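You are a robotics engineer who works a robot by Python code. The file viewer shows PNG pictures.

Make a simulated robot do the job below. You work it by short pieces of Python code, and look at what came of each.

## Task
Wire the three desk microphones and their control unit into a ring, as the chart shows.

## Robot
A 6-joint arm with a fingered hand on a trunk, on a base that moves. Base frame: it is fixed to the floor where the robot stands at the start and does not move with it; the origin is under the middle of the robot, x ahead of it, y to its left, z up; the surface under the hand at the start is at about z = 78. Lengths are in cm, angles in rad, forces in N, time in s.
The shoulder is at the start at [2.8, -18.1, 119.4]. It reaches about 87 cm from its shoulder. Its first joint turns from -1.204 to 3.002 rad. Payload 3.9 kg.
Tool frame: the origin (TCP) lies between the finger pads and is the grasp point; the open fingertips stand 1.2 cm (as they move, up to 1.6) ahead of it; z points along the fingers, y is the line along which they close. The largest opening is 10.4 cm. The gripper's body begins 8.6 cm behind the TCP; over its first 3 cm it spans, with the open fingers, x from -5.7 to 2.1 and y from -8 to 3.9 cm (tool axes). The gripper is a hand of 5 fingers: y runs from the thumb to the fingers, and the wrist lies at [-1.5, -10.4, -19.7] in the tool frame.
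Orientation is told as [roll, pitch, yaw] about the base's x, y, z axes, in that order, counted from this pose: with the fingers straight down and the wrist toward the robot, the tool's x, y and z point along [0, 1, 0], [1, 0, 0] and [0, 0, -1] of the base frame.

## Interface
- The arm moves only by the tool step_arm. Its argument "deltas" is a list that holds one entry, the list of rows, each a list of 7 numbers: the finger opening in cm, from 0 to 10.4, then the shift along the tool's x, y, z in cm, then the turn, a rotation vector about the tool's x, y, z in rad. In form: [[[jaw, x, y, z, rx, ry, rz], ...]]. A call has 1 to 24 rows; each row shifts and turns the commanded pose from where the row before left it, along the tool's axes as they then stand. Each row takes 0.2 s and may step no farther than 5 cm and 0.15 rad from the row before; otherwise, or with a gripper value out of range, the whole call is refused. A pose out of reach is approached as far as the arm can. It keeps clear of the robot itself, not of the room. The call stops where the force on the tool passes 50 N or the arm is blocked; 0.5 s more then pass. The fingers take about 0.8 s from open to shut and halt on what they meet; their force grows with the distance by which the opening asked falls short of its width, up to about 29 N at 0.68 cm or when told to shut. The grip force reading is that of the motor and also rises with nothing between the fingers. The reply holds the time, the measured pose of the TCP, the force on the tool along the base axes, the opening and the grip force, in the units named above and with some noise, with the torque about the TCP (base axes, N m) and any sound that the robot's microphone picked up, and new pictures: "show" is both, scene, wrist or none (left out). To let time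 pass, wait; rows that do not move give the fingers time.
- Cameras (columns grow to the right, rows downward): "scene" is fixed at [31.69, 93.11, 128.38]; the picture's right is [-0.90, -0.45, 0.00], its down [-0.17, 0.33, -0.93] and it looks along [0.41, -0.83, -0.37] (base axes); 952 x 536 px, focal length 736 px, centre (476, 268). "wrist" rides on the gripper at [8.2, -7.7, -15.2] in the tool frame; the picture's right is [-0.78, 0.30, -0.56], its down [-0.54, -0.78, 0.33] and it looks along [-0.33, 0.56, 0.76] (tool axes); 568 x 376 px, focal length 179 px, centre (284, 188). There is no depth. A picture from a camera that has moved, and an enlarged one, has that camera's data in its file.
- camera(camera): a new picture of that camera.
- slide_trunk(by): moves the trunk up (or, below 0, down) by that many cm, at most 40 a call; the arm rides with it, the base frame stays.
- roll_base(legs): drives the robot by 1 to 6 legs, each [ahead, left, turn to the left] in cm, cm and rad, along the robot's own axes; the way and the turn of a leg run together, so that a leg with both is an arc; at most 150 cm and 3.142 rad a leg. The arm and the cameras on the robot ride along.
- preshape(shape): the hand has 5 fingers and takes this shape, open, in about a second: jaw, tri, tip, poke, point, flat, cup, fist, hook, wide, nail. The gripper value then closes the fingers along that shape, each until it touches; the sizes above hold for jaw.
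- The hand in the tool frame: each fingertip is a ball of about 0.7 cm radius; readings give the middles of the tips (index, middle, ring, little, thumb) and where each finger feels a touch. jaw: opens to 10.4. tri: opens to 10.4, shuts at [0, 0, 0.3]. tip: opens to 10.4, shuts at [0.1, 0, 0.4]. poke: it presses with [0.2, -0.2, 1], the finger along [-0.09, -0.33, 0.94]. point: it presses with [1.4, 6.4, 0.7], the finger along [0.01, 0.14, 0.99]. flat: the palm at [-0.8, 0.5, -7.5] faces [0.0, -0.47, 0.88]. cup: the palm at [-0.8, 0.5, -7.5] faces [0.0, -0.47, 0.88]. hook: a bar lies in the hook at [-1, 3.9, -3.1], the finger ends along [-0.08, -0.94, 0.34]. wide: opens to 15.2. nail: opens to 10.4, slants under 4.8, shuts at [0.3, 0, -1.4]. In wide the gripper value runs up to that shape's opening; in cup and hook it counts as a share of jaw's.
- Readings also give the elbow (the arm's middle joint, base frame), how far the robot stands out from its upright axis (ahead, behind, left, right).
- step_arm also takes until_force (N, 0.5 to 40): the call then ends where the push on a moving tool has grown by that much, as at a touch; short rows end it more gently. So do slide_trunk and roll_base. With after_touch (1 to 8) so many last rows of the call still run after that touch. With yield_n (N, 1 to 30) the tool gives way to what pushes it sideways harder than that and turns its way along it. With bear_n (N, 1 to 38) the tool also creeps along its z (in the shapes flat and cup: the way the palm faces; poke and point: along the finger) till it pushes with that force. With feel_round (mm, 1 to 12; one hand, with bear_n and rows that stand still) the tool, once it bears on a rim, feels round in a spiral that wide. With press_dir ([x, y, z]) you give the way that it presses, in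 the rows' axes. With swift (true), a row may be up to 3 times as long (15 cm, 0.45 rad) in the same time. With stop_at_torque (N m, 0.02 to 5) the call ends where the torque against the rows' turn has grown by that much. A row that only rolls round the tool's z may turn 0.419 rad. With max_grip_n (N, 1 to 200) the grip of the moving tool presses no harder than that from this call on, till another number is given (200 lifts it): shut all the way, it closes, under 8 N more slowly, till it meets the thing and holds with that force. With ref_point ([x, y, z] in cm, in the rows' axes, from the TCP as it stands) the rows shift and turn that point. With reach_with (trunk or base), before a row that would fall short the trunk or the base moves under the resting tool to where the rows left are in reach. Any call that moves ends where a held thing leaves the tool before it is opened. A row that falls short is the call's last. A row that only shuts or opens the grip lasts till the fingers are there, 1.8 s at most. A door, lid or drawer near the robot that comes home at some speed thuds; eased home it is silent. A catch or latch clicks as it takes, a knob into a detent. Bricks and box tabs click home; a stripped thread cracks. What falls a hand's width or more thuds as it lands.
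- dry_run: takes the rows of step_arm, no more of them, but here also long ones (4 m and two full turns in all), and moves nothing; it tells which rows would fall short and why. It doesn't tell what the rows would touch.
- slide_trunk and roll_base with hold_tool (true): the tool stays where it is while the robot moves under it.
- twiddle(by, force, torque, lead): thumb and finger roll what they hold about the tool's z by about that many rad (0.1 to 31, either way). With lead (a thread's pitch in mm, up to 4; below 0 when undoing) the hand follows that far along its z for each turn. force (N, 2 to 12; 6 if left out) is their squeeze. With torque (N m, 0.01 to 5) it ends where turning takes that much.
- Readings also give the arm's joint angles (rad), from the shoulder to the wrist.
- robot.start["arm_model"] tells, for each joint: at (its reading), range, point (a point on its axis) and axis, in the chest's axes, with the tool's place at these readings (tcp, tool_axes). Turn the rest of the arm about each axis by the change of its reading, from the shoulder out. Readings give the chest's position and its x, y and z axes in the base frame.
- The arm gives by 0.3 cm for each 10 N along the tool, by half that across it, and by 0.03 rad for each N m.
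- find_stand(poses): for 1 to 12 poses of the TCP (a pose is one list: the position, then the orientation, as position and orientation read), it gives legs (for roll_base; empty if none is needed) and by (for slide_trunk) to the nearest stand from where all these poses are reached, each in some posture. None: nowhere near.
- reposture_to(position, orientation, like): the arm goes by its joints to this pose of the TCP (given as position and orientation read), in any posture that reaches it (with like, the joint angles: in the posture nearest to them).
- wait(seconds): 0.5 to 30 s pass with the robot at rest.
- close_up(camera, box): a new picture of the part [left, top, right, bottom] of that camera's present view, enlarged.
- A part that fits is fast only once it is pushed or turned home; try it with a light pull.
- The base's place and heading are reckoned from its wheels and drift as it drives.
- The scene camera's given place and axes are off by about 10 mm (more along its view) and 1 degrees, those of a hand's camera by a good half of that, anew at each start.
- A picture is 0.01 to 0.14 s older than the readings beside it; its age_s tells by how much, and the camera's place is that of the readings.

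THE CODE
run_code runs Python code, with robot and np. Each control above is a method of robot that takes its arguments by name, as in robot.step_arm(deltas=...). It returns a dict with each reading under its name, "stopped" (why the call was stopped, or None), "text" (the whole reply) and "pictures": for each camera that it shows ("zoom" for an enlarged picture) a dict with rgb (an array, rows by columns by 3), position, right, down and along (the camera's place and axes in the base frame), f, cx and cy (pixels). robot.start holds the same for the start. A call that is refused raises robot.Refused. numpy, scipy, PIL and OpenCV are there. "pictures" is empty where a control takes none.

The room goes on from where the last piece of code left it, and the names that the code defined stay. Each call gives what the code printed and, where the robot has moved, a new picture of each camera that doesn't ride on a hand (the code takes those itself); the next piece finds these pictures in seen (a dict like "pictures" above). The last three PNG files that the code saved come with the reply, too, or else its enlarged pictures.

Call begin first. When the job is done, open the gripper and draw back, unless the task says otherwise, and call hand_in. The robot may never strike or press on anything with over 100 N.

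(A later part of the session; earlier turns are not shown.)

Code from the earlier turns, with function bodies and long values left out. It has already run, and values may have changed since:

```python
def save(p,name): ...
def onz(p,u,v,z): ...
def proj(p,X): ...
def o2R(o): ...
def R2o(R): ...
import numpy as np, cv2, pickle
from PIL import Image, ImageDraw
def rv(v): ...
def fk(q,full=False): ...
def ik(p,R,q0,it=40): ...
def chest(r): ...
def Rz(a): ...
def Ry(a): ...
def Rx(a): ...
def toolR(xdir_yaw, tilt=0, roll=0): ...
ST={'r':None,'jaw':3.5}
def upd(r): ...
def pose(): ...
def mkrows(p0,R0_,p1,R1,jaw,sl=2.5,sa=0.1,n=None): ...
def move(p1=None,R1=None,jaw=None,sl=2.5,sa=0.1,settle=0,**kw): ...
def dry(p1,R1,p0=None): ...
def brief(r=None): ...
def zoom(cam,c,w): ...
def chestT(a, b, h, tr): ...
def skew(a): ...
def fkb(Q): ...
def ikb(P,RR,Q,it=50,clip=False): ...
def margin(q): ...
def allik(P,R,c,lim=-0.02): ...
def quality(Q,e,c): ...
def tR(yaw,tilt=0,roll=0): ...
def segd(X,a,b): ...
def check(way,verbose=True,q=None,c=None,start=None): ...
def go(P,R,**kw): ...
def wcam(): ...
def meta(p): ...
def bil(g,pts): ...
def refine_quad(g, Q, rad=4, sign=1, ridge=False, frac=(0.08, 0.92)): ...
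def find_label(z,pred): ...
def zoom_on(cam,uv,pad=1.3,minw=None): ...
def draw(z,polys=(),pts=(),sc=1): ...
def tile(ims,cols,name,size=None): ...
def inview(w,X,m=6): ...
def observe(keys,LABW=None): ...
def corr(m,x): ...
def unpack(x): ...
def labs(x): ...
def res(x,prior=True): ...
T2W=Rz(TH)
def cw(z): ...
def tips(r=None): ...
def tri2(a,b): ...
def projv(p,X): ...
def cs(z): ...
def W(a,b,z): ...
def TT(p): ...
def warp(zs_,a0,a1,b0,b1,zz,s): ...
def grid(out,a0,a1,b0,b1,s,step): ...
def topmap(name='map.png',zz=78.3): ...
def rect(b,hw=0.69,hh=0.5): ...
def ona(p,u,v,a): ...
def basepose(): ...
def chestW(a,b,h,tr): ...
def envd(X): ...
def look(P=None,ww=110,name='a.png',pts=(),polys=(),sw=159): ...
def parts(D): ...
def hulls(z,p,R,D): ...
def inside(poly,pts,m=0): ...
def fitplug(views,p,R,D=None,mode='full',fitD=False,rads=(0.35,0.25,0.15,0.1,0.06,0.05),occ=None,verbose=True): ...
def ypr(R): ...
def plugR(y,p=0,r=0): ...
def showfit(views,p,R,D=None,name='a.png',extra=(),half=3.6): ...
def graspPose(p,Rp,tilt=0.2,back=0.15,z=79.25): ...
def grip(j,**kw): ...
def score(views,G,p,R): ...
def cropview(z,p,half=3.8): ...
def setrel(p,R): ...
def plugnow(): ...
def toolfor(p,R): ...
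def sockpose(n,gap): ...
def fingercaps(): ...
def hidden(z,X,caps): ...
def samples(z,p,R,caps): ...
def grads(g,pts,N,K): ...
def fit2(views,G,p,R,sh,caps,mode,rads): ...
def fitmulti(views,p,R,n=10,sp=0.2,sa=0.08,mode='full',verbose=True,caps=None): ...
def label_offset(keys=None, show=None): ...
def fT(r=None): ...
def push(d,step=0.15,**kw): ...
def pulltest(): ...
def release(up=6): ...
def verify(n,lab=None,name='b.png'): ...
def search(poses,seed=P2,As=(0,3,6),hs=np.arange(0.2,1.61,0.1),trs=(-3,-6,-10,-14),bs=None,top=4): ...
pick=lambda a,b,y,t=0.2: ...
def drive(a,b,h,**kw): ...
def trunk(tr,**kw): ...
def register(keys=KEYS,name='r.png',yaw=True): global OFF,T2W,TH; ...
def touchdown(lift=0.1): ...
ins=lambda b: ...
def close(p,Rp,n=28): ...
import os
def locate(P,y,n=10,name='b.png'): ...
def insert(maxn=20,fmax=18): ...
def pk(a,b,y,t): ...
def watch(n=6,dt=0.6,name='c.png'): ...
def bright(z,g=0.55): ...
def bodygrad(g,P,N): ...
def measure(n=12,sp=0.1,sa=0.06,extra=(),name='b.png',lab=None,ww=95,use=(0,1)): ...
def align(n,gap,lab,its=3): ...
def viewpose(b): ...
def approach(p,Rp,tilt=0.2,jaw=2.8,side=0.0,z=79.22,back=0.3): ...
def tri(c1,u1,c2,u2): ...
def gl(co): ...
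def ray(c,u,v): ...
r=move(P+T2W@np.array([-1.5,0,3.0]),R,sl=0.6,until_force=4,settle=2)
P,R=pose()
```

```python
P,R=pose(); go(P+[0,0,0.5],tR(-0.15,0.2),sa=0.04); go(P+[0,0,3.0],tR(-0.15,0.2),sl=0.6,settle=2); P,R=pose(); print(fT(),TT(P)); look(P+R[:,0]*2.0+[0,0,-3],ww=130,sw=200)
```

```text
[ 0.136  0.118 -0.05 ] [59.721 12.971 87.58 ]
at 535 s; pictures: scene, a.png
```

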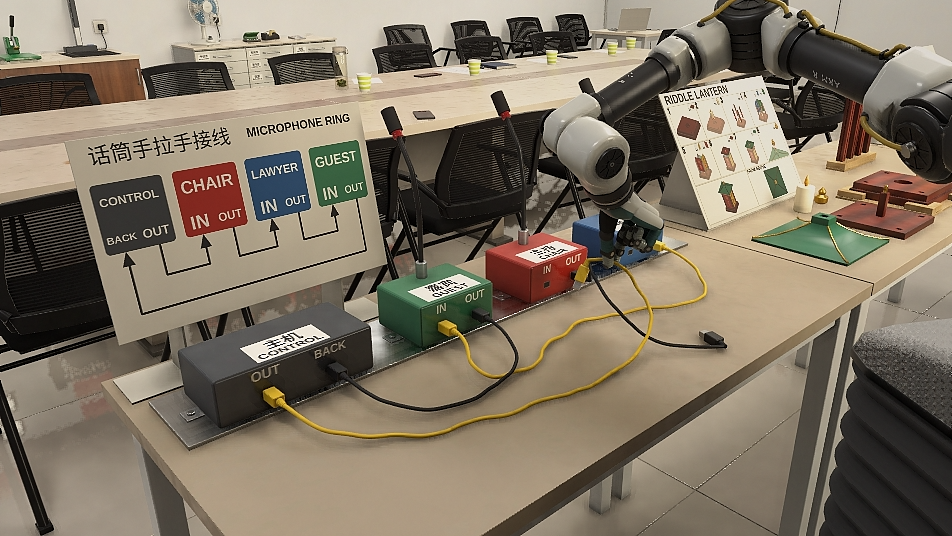

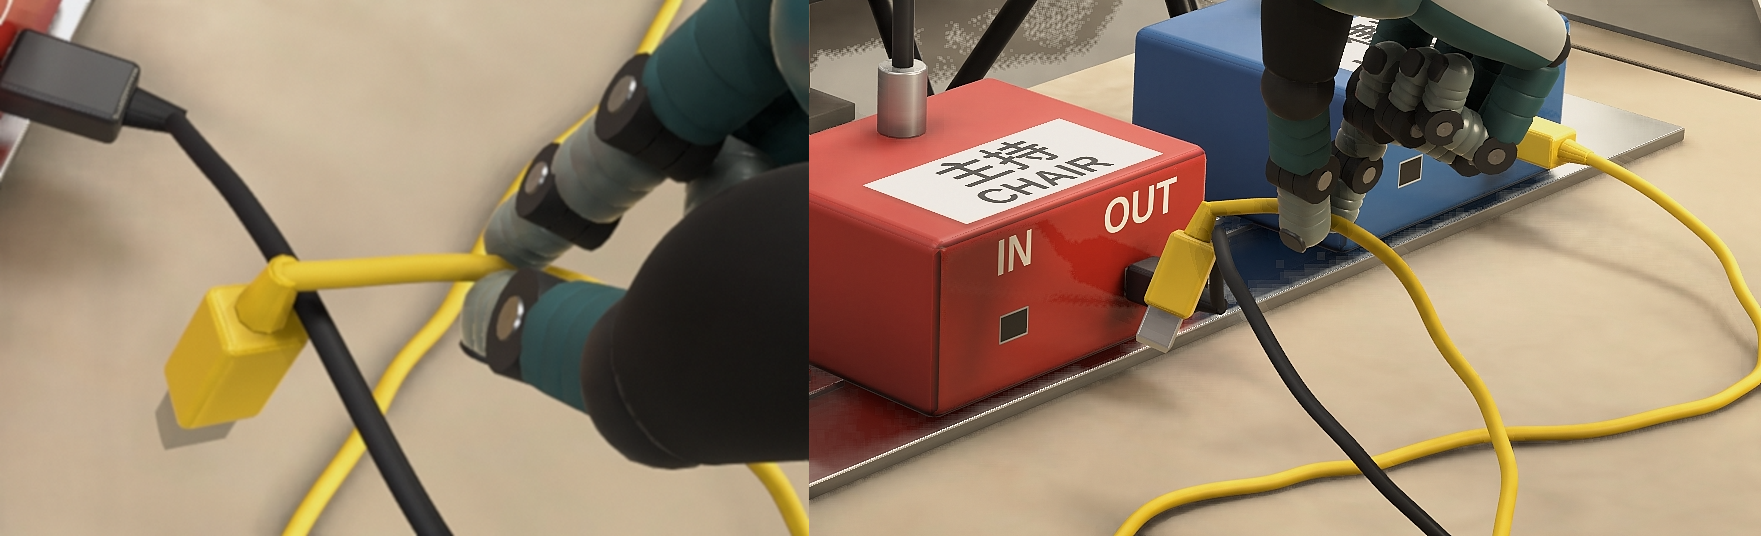

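```python
P,R=pose(); go(W(62,18.5,87.3),tR(-0.15,0.2),sl=0.6,settle=3,until_force=3); P,R=pose(); print(fT(),TT(P)); look(P+R[:,0]*2.0+[0,0,-3],ww=130,sw=200)
```

```text
[ 0.101 -0.175 -0.07 ] [61.965 18.519 87.55 ]
at 538 s; pictures: scene, a.png
```

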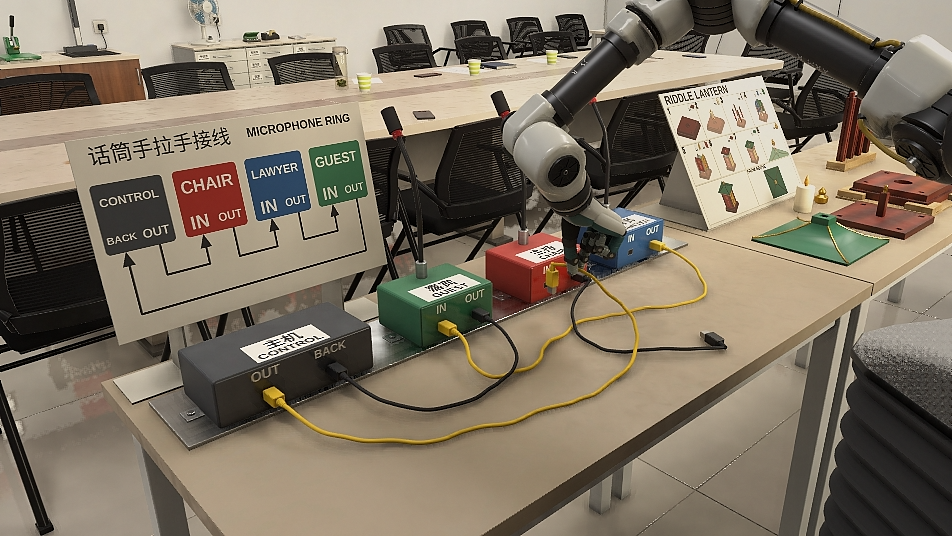

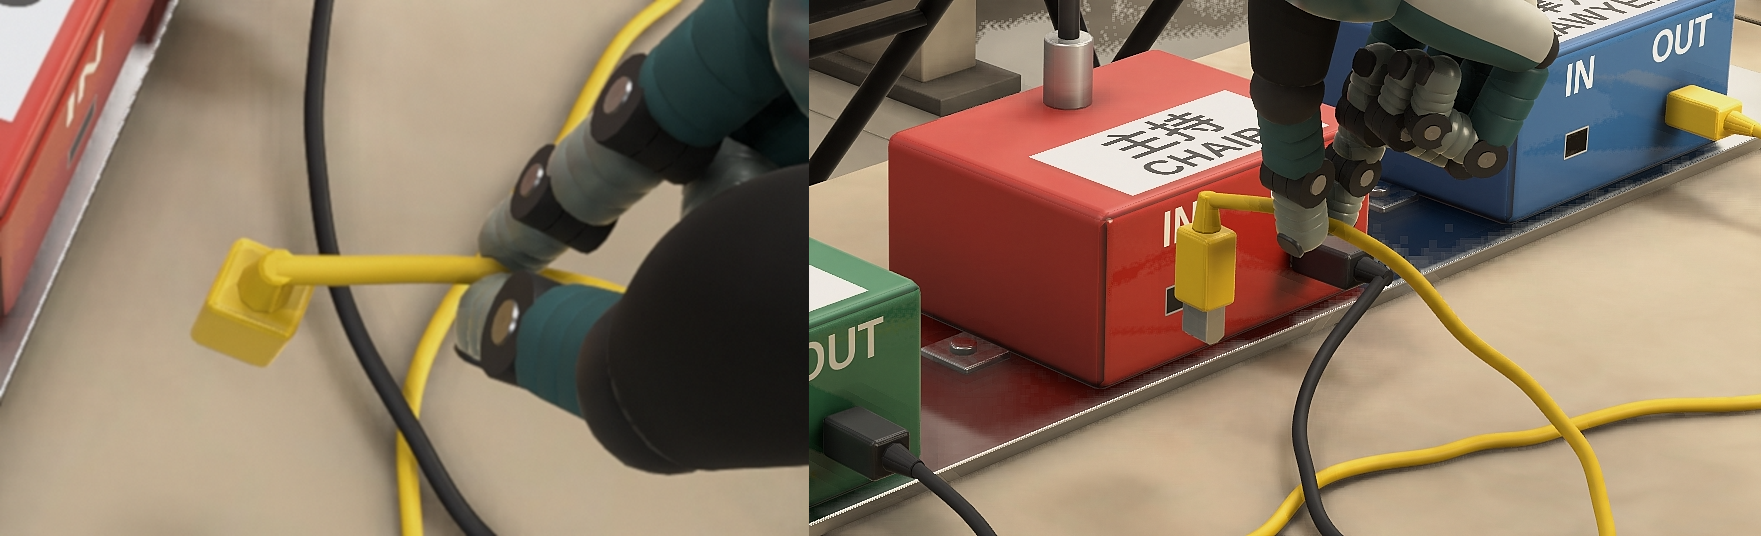

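```python
P,R=pose(); go(W(58,16,88),tR(-0.25,0.2),sl=0.8,sa=0.04); go(W(52.5,12.5,87.3),tR(-0.35,0.2),sl=0.8,sa=0.04,settle=4); P,R=pose(); print(fT(),TT(P)); zw,zs=look(P+R[:,0]*2.0+[0,0,-3],ww=130,sw=200); topmap()
```

```text
[-0.091  0.039  0.25 ] [52.83  12.568 87.26 ]
at 543 s; pictures: scene, a.png, map.png
```

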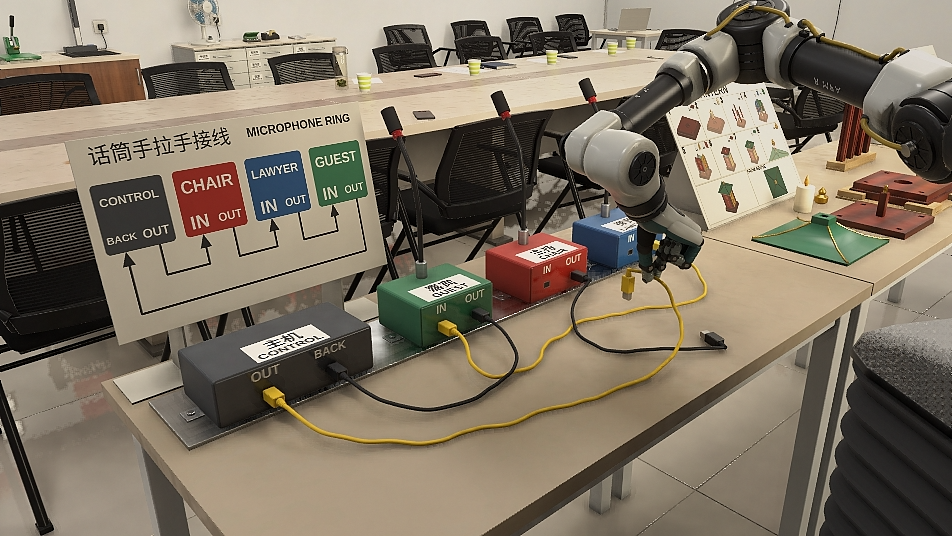

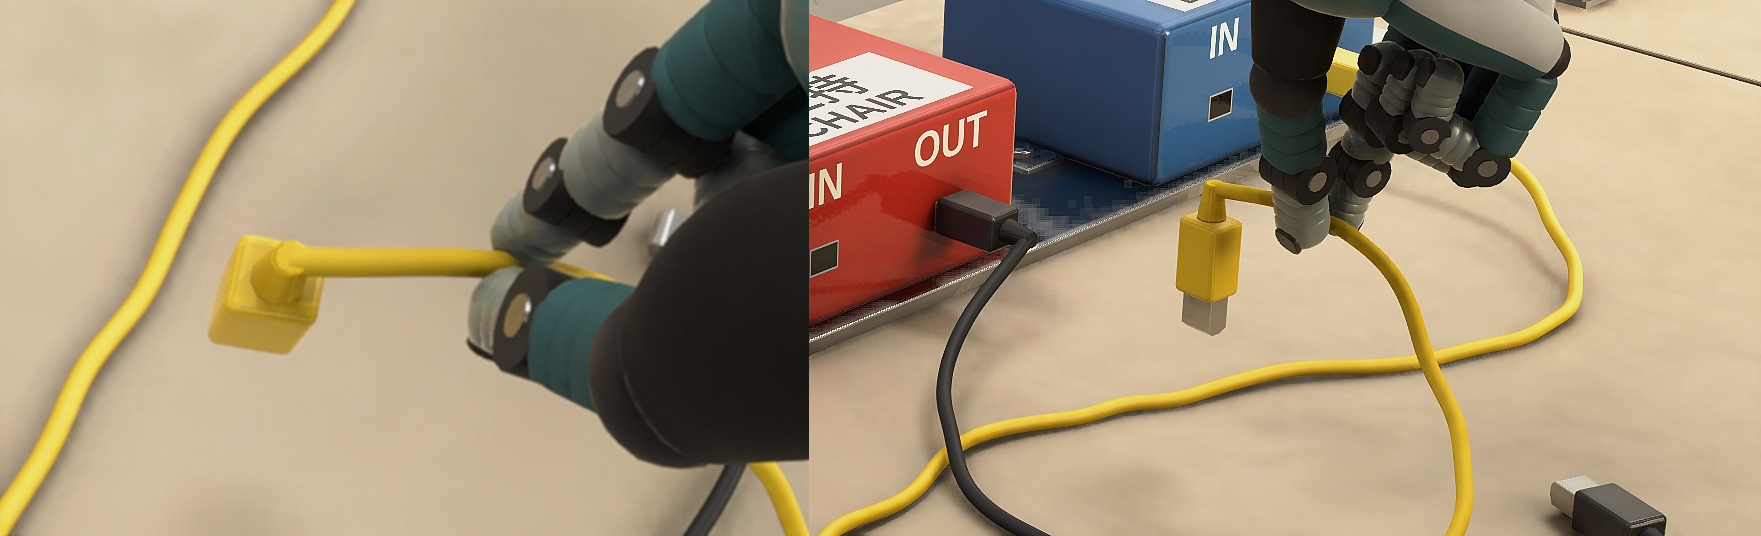

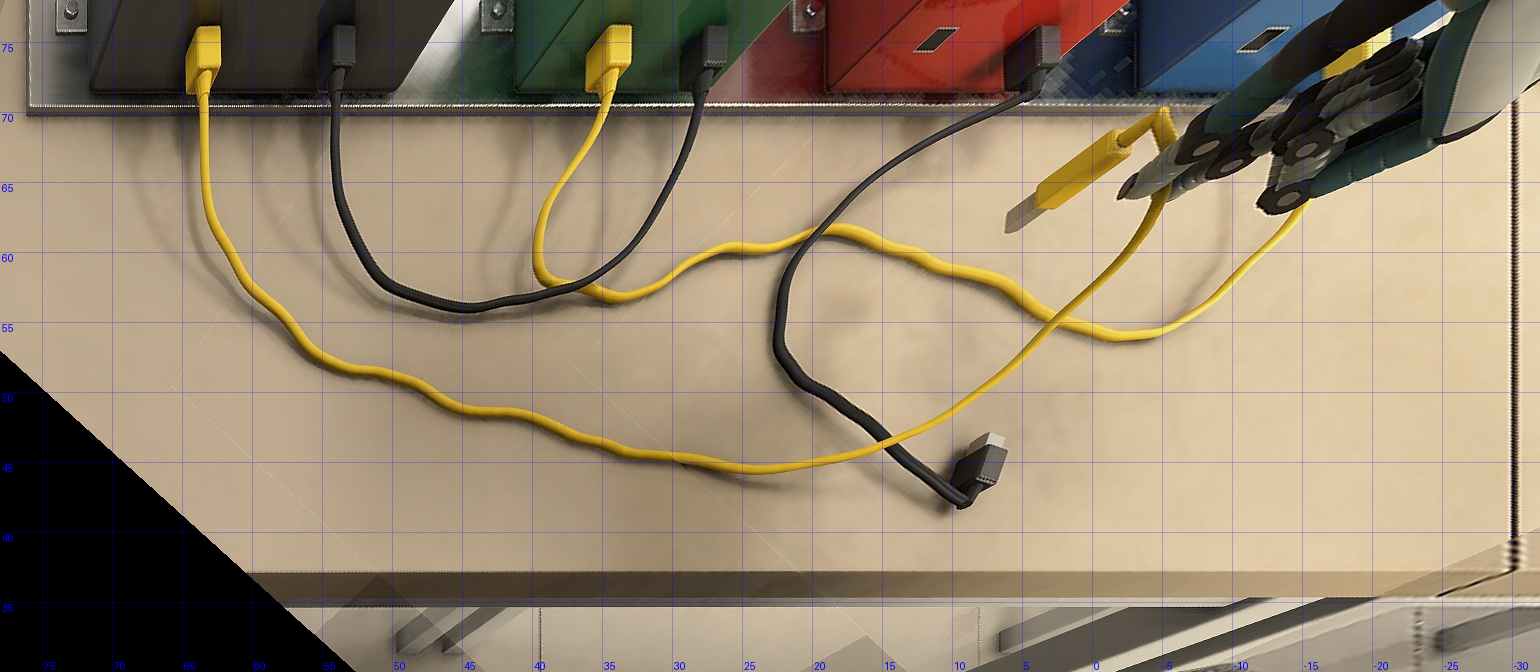

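```python
def tri(c1,u1,c2,u2):
    A=np.zeros((3,3)); b=np.zeros(3)
    for c,u in ((c1,u1),(c2,u2)):
        o,d=ray(c,*u); M=np.eye(3)-np.outer(d,d); A+=M; b+=M@o
    return np.linalg.solve(A,b)
top_=tri(zw,(285*376/536,258*376/536),zs,(1211-809,186)); print(TT(top_))
ztip=top_[2]-5.2; P,R=pose(); t0_=TT(P); print(ztip)
dz0=77.85-ztip
way=[(W(t0_[0]-5.1*np.sin(th)*1.05,t0_[1]-0.0,max(80.0,t0_[2]+dz0-5.1*(1-np.cos(th)))),R) for th in np.linspace(0,1.5,7)]
print([TT(w_[0]) for w_ in way]); print(check(way))
move(way[0][0]+[0,0,0.8],R,sl=0.8,settle=4); move(way[0][0],R,sl=0.3)
for w_ in way[1:4]: move(w_[0],R,sl=0.4)
P,R=pose(); print(TT(P)); look(P+R[:,0]*3.0+[0,0,-1],ww=130,sw=200)
```

```text
[57.193 12.614 86.884]
81.68376768854682
[array([52.83 , 12.568, 83.426]), array([51.505, 12.568, 83.268]), array([50.262, 12.568, 82.802]), array([49.179, 12.568, 82.058]), array([48.323, 12.568, 81.082]), array([47.748, 12.568, 80.   ]), array([47.488, 12.568, 80.   ])]
quality 0.35 margin 0.35 {'table': 4.7, 'units': 14.9, 'mic': 17.1} [-0.68  2.12  2.01 -1.41  1.3   0.45]
True
[49.272 12.651 82.09 ]
at 549 s; pictures: scene, a.png
```

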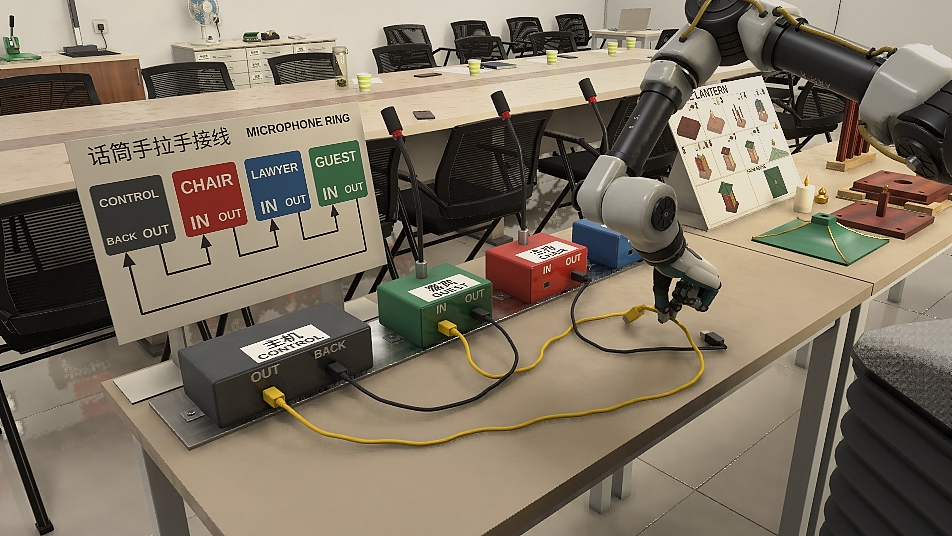

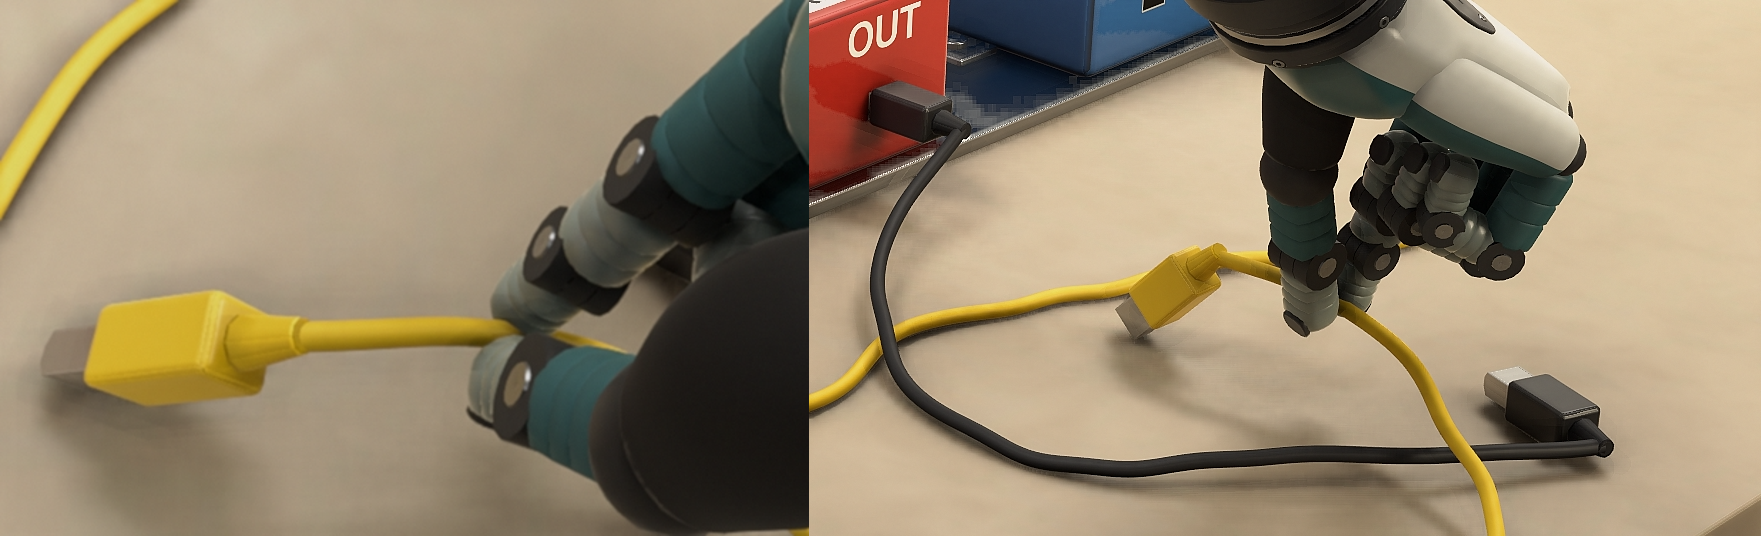

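```python
P,R=pose(); zw,zs=look(W(55,13.5,80),ww=95)
Image.fromarray(zw['rgb']).resize((1136,752)).save('b.png'); Image.fromarray(zs['rgb']).save('c.png'); os.remove('a.png')
```

```text
at 549 s; pictures: b.png, c.png
```

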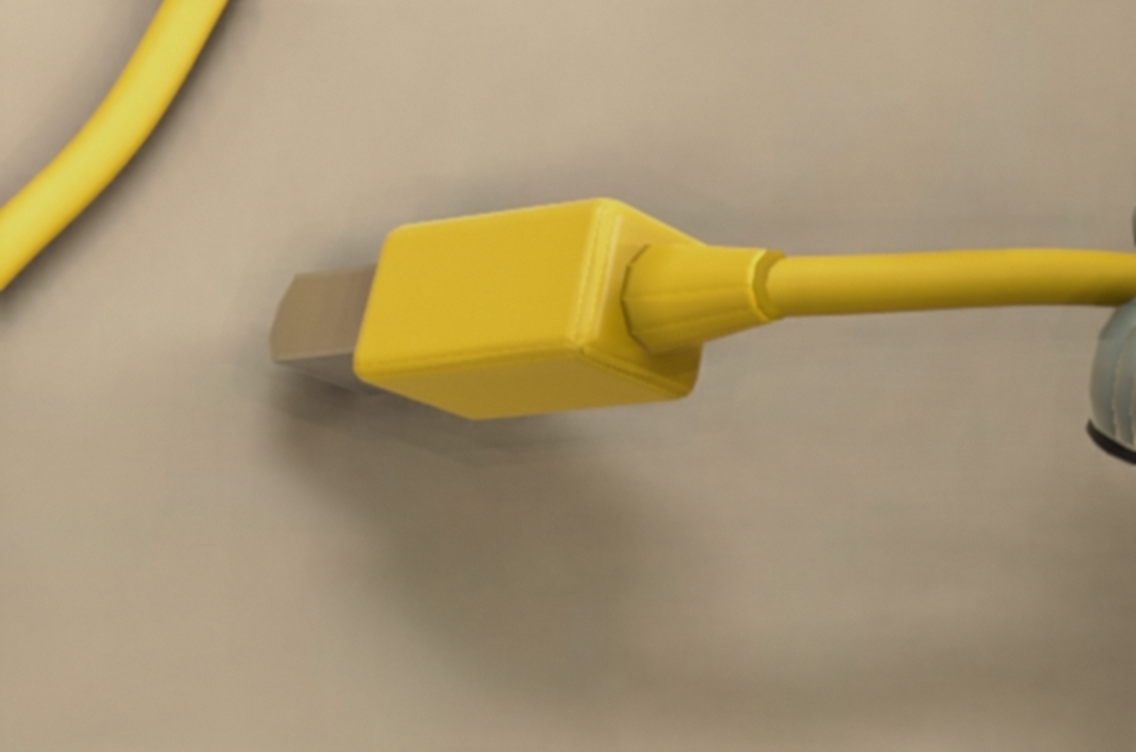

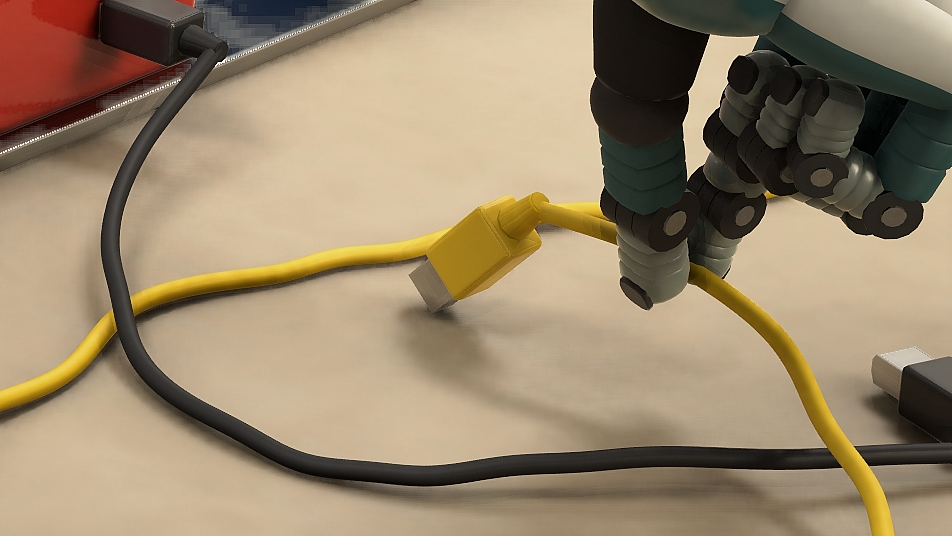

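```python
pt_=tri(zw,(310/2,335/2),zs,(428,292)); pb_=tri(zw,(765/2,285/2),zs,(540,207)); print(TT(pt_),TT(pb_))
d_=pt_-pb_; d_/=np.linalg.norm(d_); y_=np.cross([0,0,1],d_); y_/=np.linalg.norm(y_); Rq=np.c_[d_,y_,np.cross(d_,y_)]
pq=pb_+d_*2.6
res=[]
for ro in (0,0.5,1.0,1.57,-0.5,-1.0):
    res.append(fitmulti([zw,zs],pq,Rq@rv([ro,0,0]),6,0.12,0.1))
```

```text
[57.08  12.826 78.313] [53.628 13.033 81.978]
  score 67/292 [55.246 12.833 80.27 ] [-0.195  0.922 -0.082] shift [ 0.233 -0.158]
  score 59/322 [55.15  12.922 80.398] [ 0.039  0.652 -0.128] shift [ 0.169 -0.122]
  score 58/307 [55.249 12.958 80.386] [-0.079  0.798  0.831] shift [ 0.055 -0.043]
  score 47/307 [55.334 12.984 80.305] [-0.072  0.798  0.831] shift [ 0.013 -0.013]
  score 43/300 [55.25  12.899 80.348] [-0.125  0.816  0.93 ] shift [ 0.05  -0.032]
  score 43/300 [55.285 12.895 80.298] [-0.135  0.823  0.95 ] shift [ 0.039 -0.018]
  score 170/306 [55.193 12.946 80.299] [-0.047  0.841  1.579] shift [ 0.175 -0.088]
  score 170/306 [55.193 12.946 80.3  ] [-0.047  0.841  1.579] shift [ 0.176 -0.087]
  score 67/311 [55.229 12.909 80.266] [-0.034  0.741 -0.542] shift [ 0.146 -0.071]
  score 67/307 [55.16  12.916 80.357] [-0.073  0.807 -0.567] shift [ 0.116 -0.067]
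  score 170/306 [55.193 12.945 80.299] [-0.047  0.841 -1.562] shift [ 0.175 -0.088]
  score 170/306 [55.193 12.947 80.3  ] [-0.047  0.841 -1.562] shift [ 0.175 -0.087]
at 549 s; pictures: none, as the robot has not moved
```

```python
P,R=pose(); t1_=TT(P); off=t1_-np.array([53.6,13.0,81.98]); print(off)
N_=np.array([57.0,12.85,78.0]); L_=5.2
def piv(th,ph,dz=0): return W(*(N_+np.array([-L_*np.sin(th)*np.cos(ph),-L_*np.sin(th)*np.sin(ph),L_*np.cos(th)+0.3*np.sin(th)+dz])+off))
way=[(piv(0.5,0),R),(piv(0.25,0.2,0.1),R),(piv(0.05,1.5,0.2),R),(piv(0.3,1.57,-0.05),R),(piv(0.6,1.57,-0.1),R),(piv(0.85,1.5,-0.1),R)]
print([TT(w_[0]) for w_ in way]); ok=check(way); 
if ok:
    for w_ in way: move(w_[0],R,sl=0.4)
    robot.wait(seconds=0.5); zw,zs=look(W(57,11,80),ww=110)
```

```text
[-4.328 -0.349  0.11 ]
[array([50.179, 12.501, 82.817]), array([51.411, 12.245, 83.323]), array([52.654, 12.242, 83.518]), array([52.671, 10.964, 83.116]), array([52.67 ,  9.565, 82.471]), array([52.396,  8.604, 81.667])]
quality -1.00 margin -0.11 {'table': 6.4, 'units': 13.8, 'mic': 16.5} [-0.09  1.34  1.94 -1.92  2.12  0.22]
at 549 s; pictures: none, as the robot has not moved
```

```python
offT=R.T@(T2W@off)
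def piv(th,ph,dz=0,y=-0.45):
    Rr=tR(y,0.2); return W(*(N_+np.array([-L_*np.sin(th)*np.cos(ph),-L_*np.sin(th)*np.sin(ph),L_*np.cos(th)+0.3*np.sin(th)+dz])))+Rr@offT,Rr
N_=np.array([57.0,12.85,78.0]); way=[piv(0.5,0,0,-0.35),piv(0.25,0.0,0.1,-0.35),piv(0.0,1.5,0.3,-0.35),piv(0.0,1.5,1.0,-0.35)]
N_=np.array([57.0,15.7,78.0]); way2=[piv(0.0,1.5,1.0),piv(0.1,1.57,0.1),piv(0.3,1.57,-0.05),piv(0.6,1.57,-0.1),piv(0.85,1.5,-0.1)]
ok=check(way+way2)
if ok:
    for w_ in way: move(*w_,sl=0.4)
    move(*way2[0],sl=0.4,sa=0.02); robot.wait(seconds=1.5); zw,zs=look(W(57,15.7,81.5),ww=110)
```

```text
quality 0.40 margin 0.40 {'table': 6.4, 'units': 13.4, 'mic': 16.4} [-0.55  1.95  1.85 -1.42  1.5   0.33]
at 557 s; pictures: scene, a.png
```

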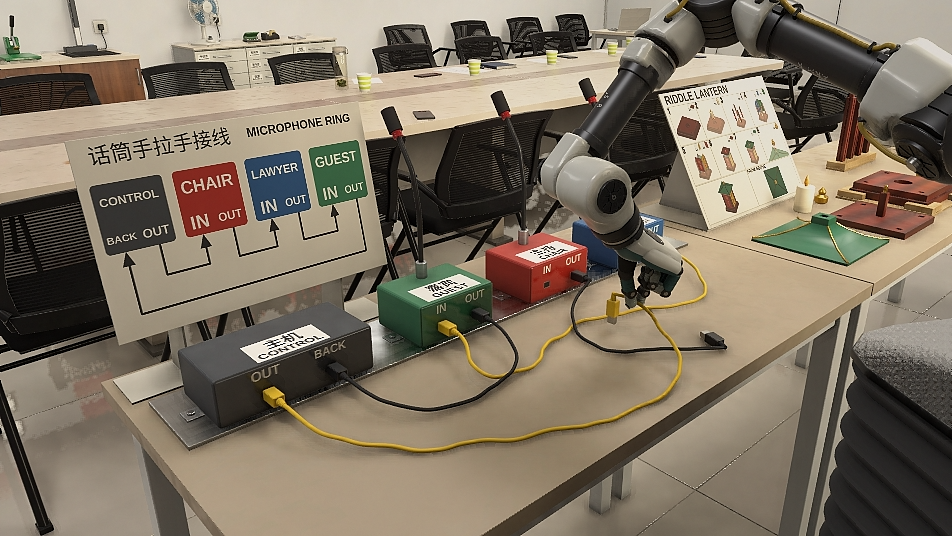

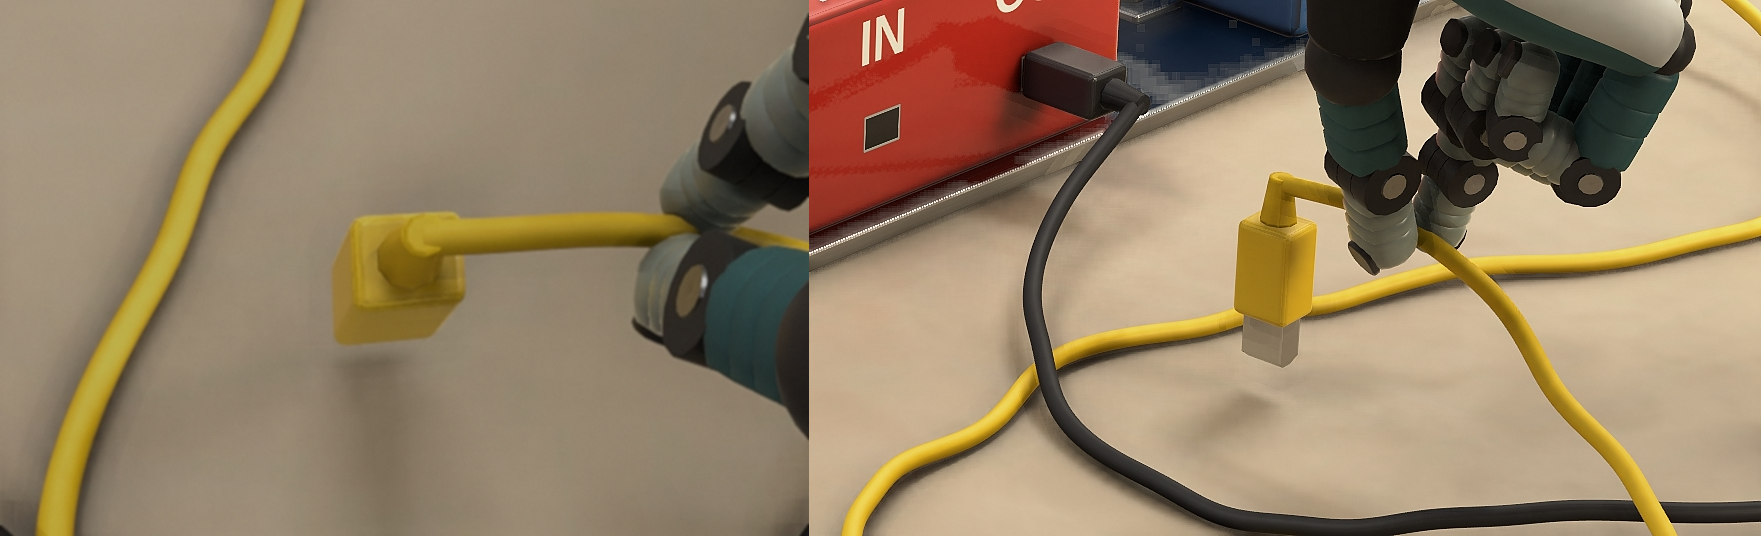

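```python
for w_ in way2[1:]: move(*w_,sl=0.3)
robot.wait(seconds=0.5); zw,zs=look(W(57,14,80),ww=110)
Rq=plugR(1.5)@rv([0,0.72,0]); pq=W(57,15.7,78.3)-Rq[:,0]*2.55
pq,Rq=fitmulti([zw,zs],pq,Rq,14,0.3,0.15); showfit([shifted(zw,ST['sh']),zs],pq,Rq,name='b.png')
```

```text
score 199/354 [56.981 13.303 80.032] [ 1.546  0.825 -0.006] shift [ 0.015 -0.01 ]
  score 199/354 [56.984 13.298 80.029] [ 1.546  0.824 -0.006] shift [ 0.011 -0.014]
at 562 s; pictures: scene, a.png, b.png
```

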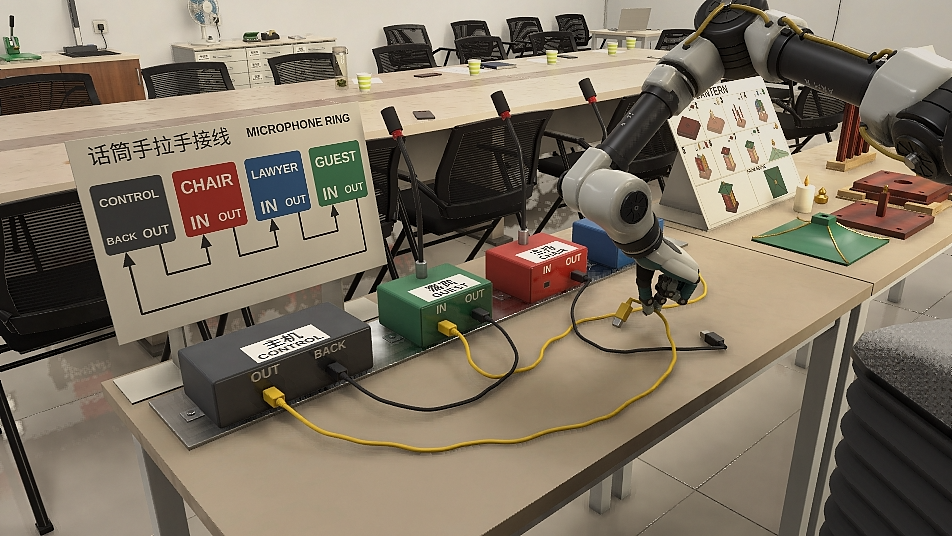

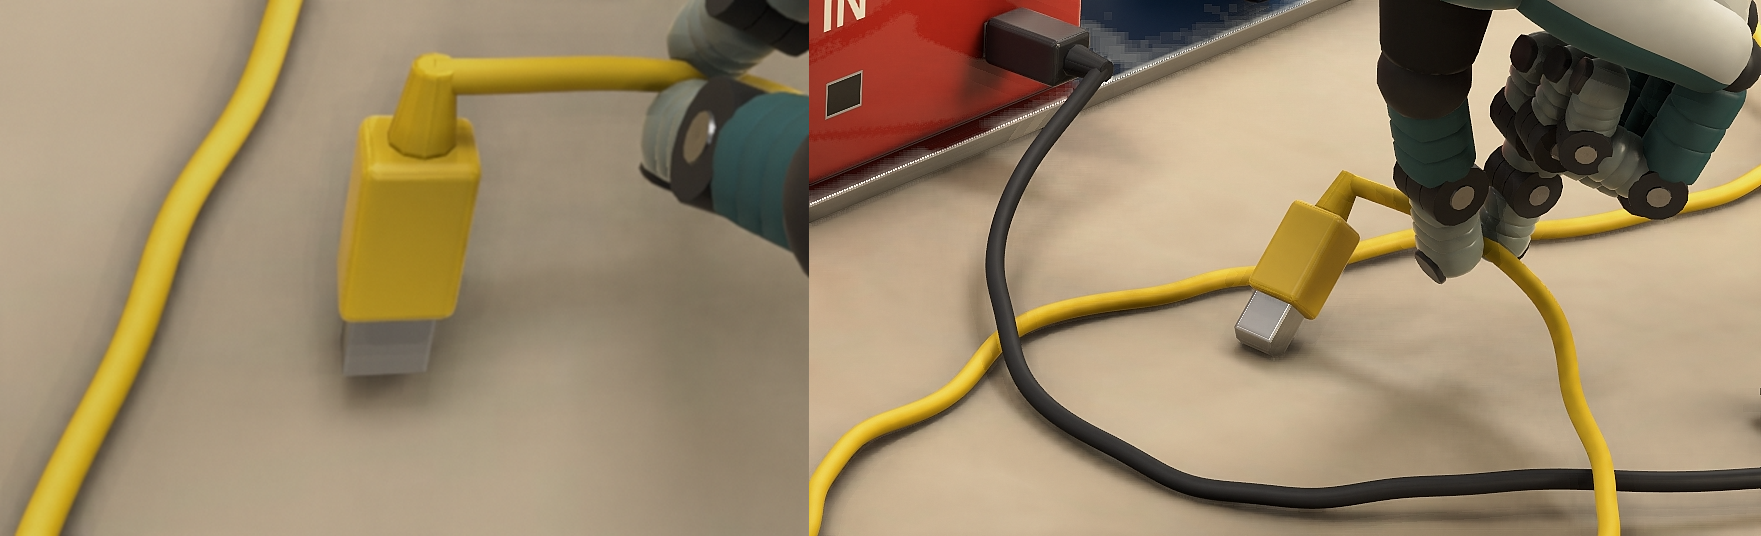

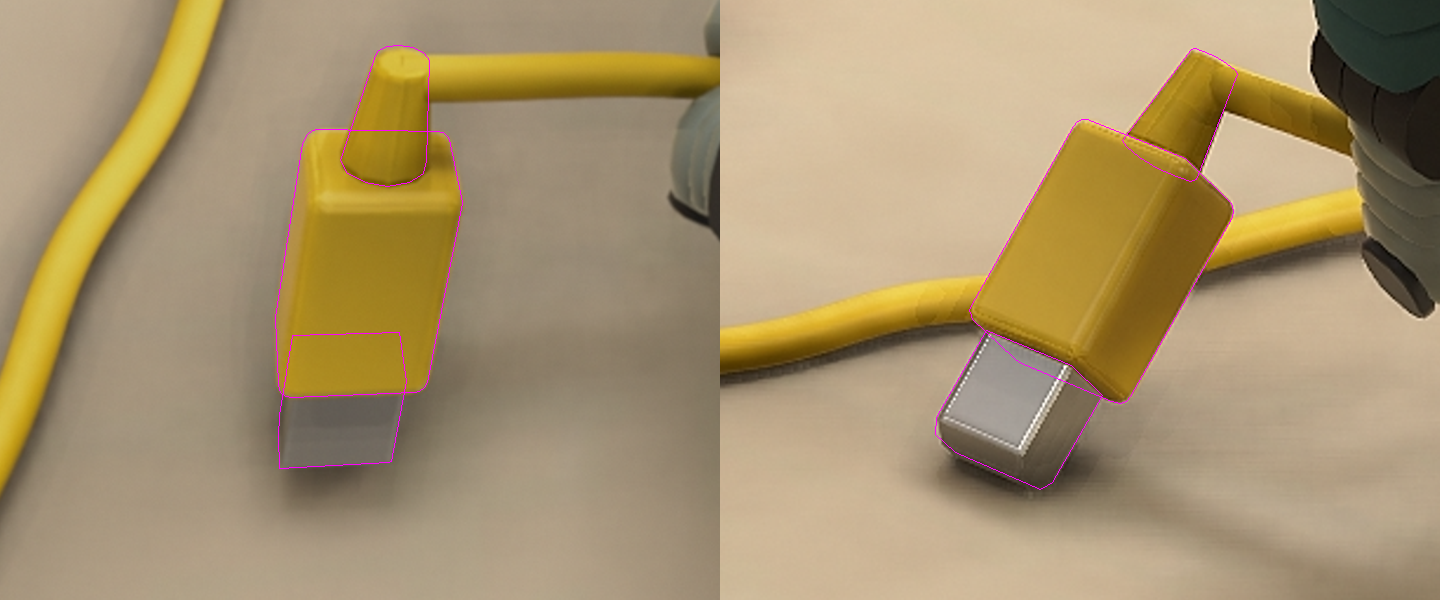

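```python
N_=np.array([57.0,15.5,78.0])
way=[piv(1.0,1.35,-0.2),piv(1.12,1.1,-0.2),piv(1.15,0.8,-0.2),piv(1.15,0.5,-0.2,-0.42),piv(1.15,0.2,-0.2,-0.38),piv(1.2,-0.1,-0.2,-0.35)]
print([TT(w_[0]) for w_ in way])
if check(way):
    for w_ in way: move(*w_,sl=0.4,sa=0.03)
    robot.wait(seconds=0.5); zw,zs=look(W(54.5,15,79),ww=110)
    Rq=plugR(0)@rv([0,0.4,0]); pq=W(56.8,15.1,78.4)-Rq[:,0]*2.55
    pq,Rq=fitmulti([zw,zs],pq,Rq,14,0.3,0.15); showfit([shifted(zw,ST['sh']),zs],pq,Rq,name='b.png')
```

```text
[array([51.701, 11.35 , 80.978]), array([50.537, 11.448, 80.451]), array([49.353, 12.214, 80.314]), array([48.493, 13.213, 80.314]), array([48.01 , 14.372, 80.314]), array([47.847, 15.669, 80.08 ])]
quality 0.27 margin 0.27 {'table': 4.8, 'units': 13.3, 'mic': 16.6} [-0.75  2.3   1.95 -1.25  1.18  0.4 ]
  score 206/328 [54.266 15.621 79.234] [-0.15   0.347  0.005] shift [ 0.035 -0.052]
  score 204/326 [54.248 15.644 79.249] [-0.151  0.347  0.002] shift [ 0.049 -0.032]
at 569 s; pictures: scene, a.png, b.png
```

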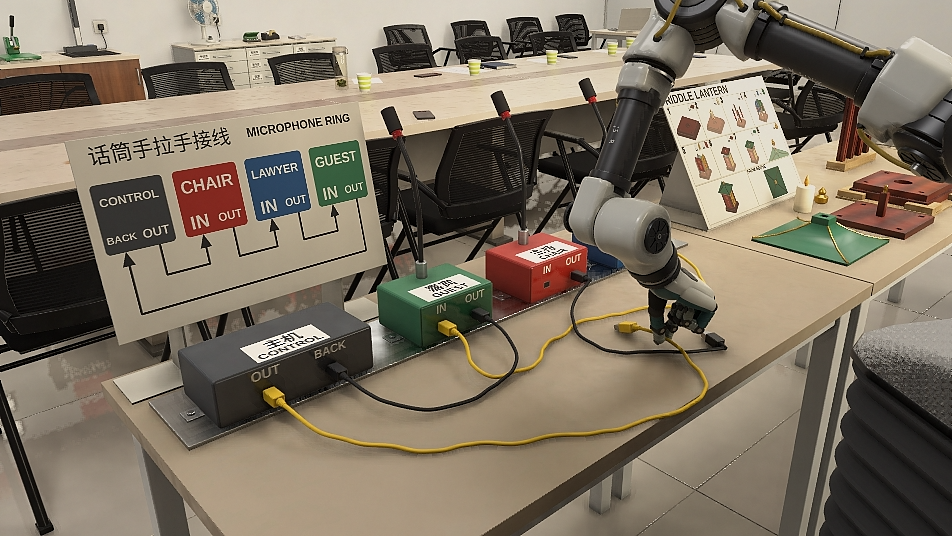

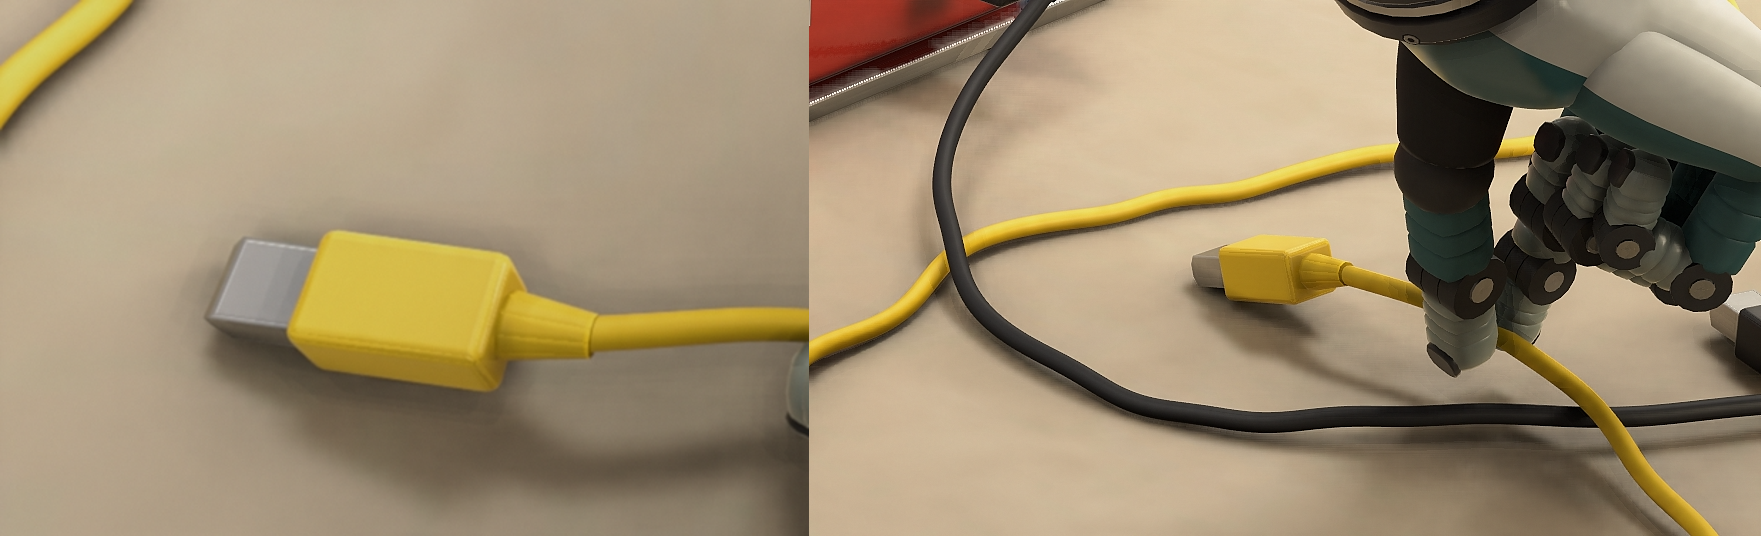

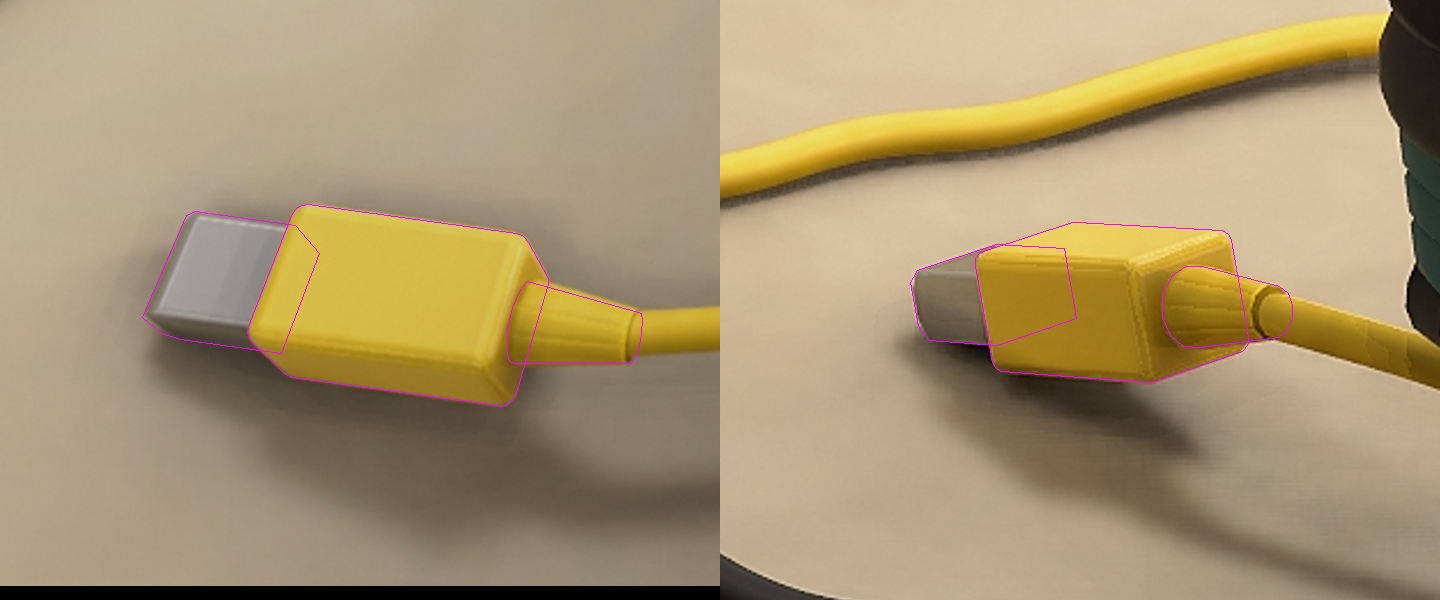

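```python
P,R=pose(); move(P+[0,0,-0.35],R,sl=0.2,until_force=2); grip(1.0); grip(2.4); P,R=pose(); go(P+T2W@np.array([1.0,0,3.5]),R,sl=1.0); go(W(51.8,16,84.5),tR(-0.25,0.2),settle=3)
pq,Rq=locate((54.1,15.7),-0.15); print(TT(pq),ypr(Rq))
```

```text
score 125/184 [53.92  14.632 78.67 ] [0.425 0.    0.   ] shift [0. 0.]
  score 125/184 [53.92  14.632 78.67 ] [0.425 0.    0.   ] shift [0. 0.]
  score 102/184 [53.92  14.672 78.67 ] [0.419 0.    0.   ] shift [0. 0.]
  score 102/184 [53.92  14.672 78.67 ] [0.419 0.    0.   ] shift [0. 0.]
[53.92  14.672 78.67 ] [0.425 0.    0.   ]
at 575 s; pictures: scene, a.png, b.png
```

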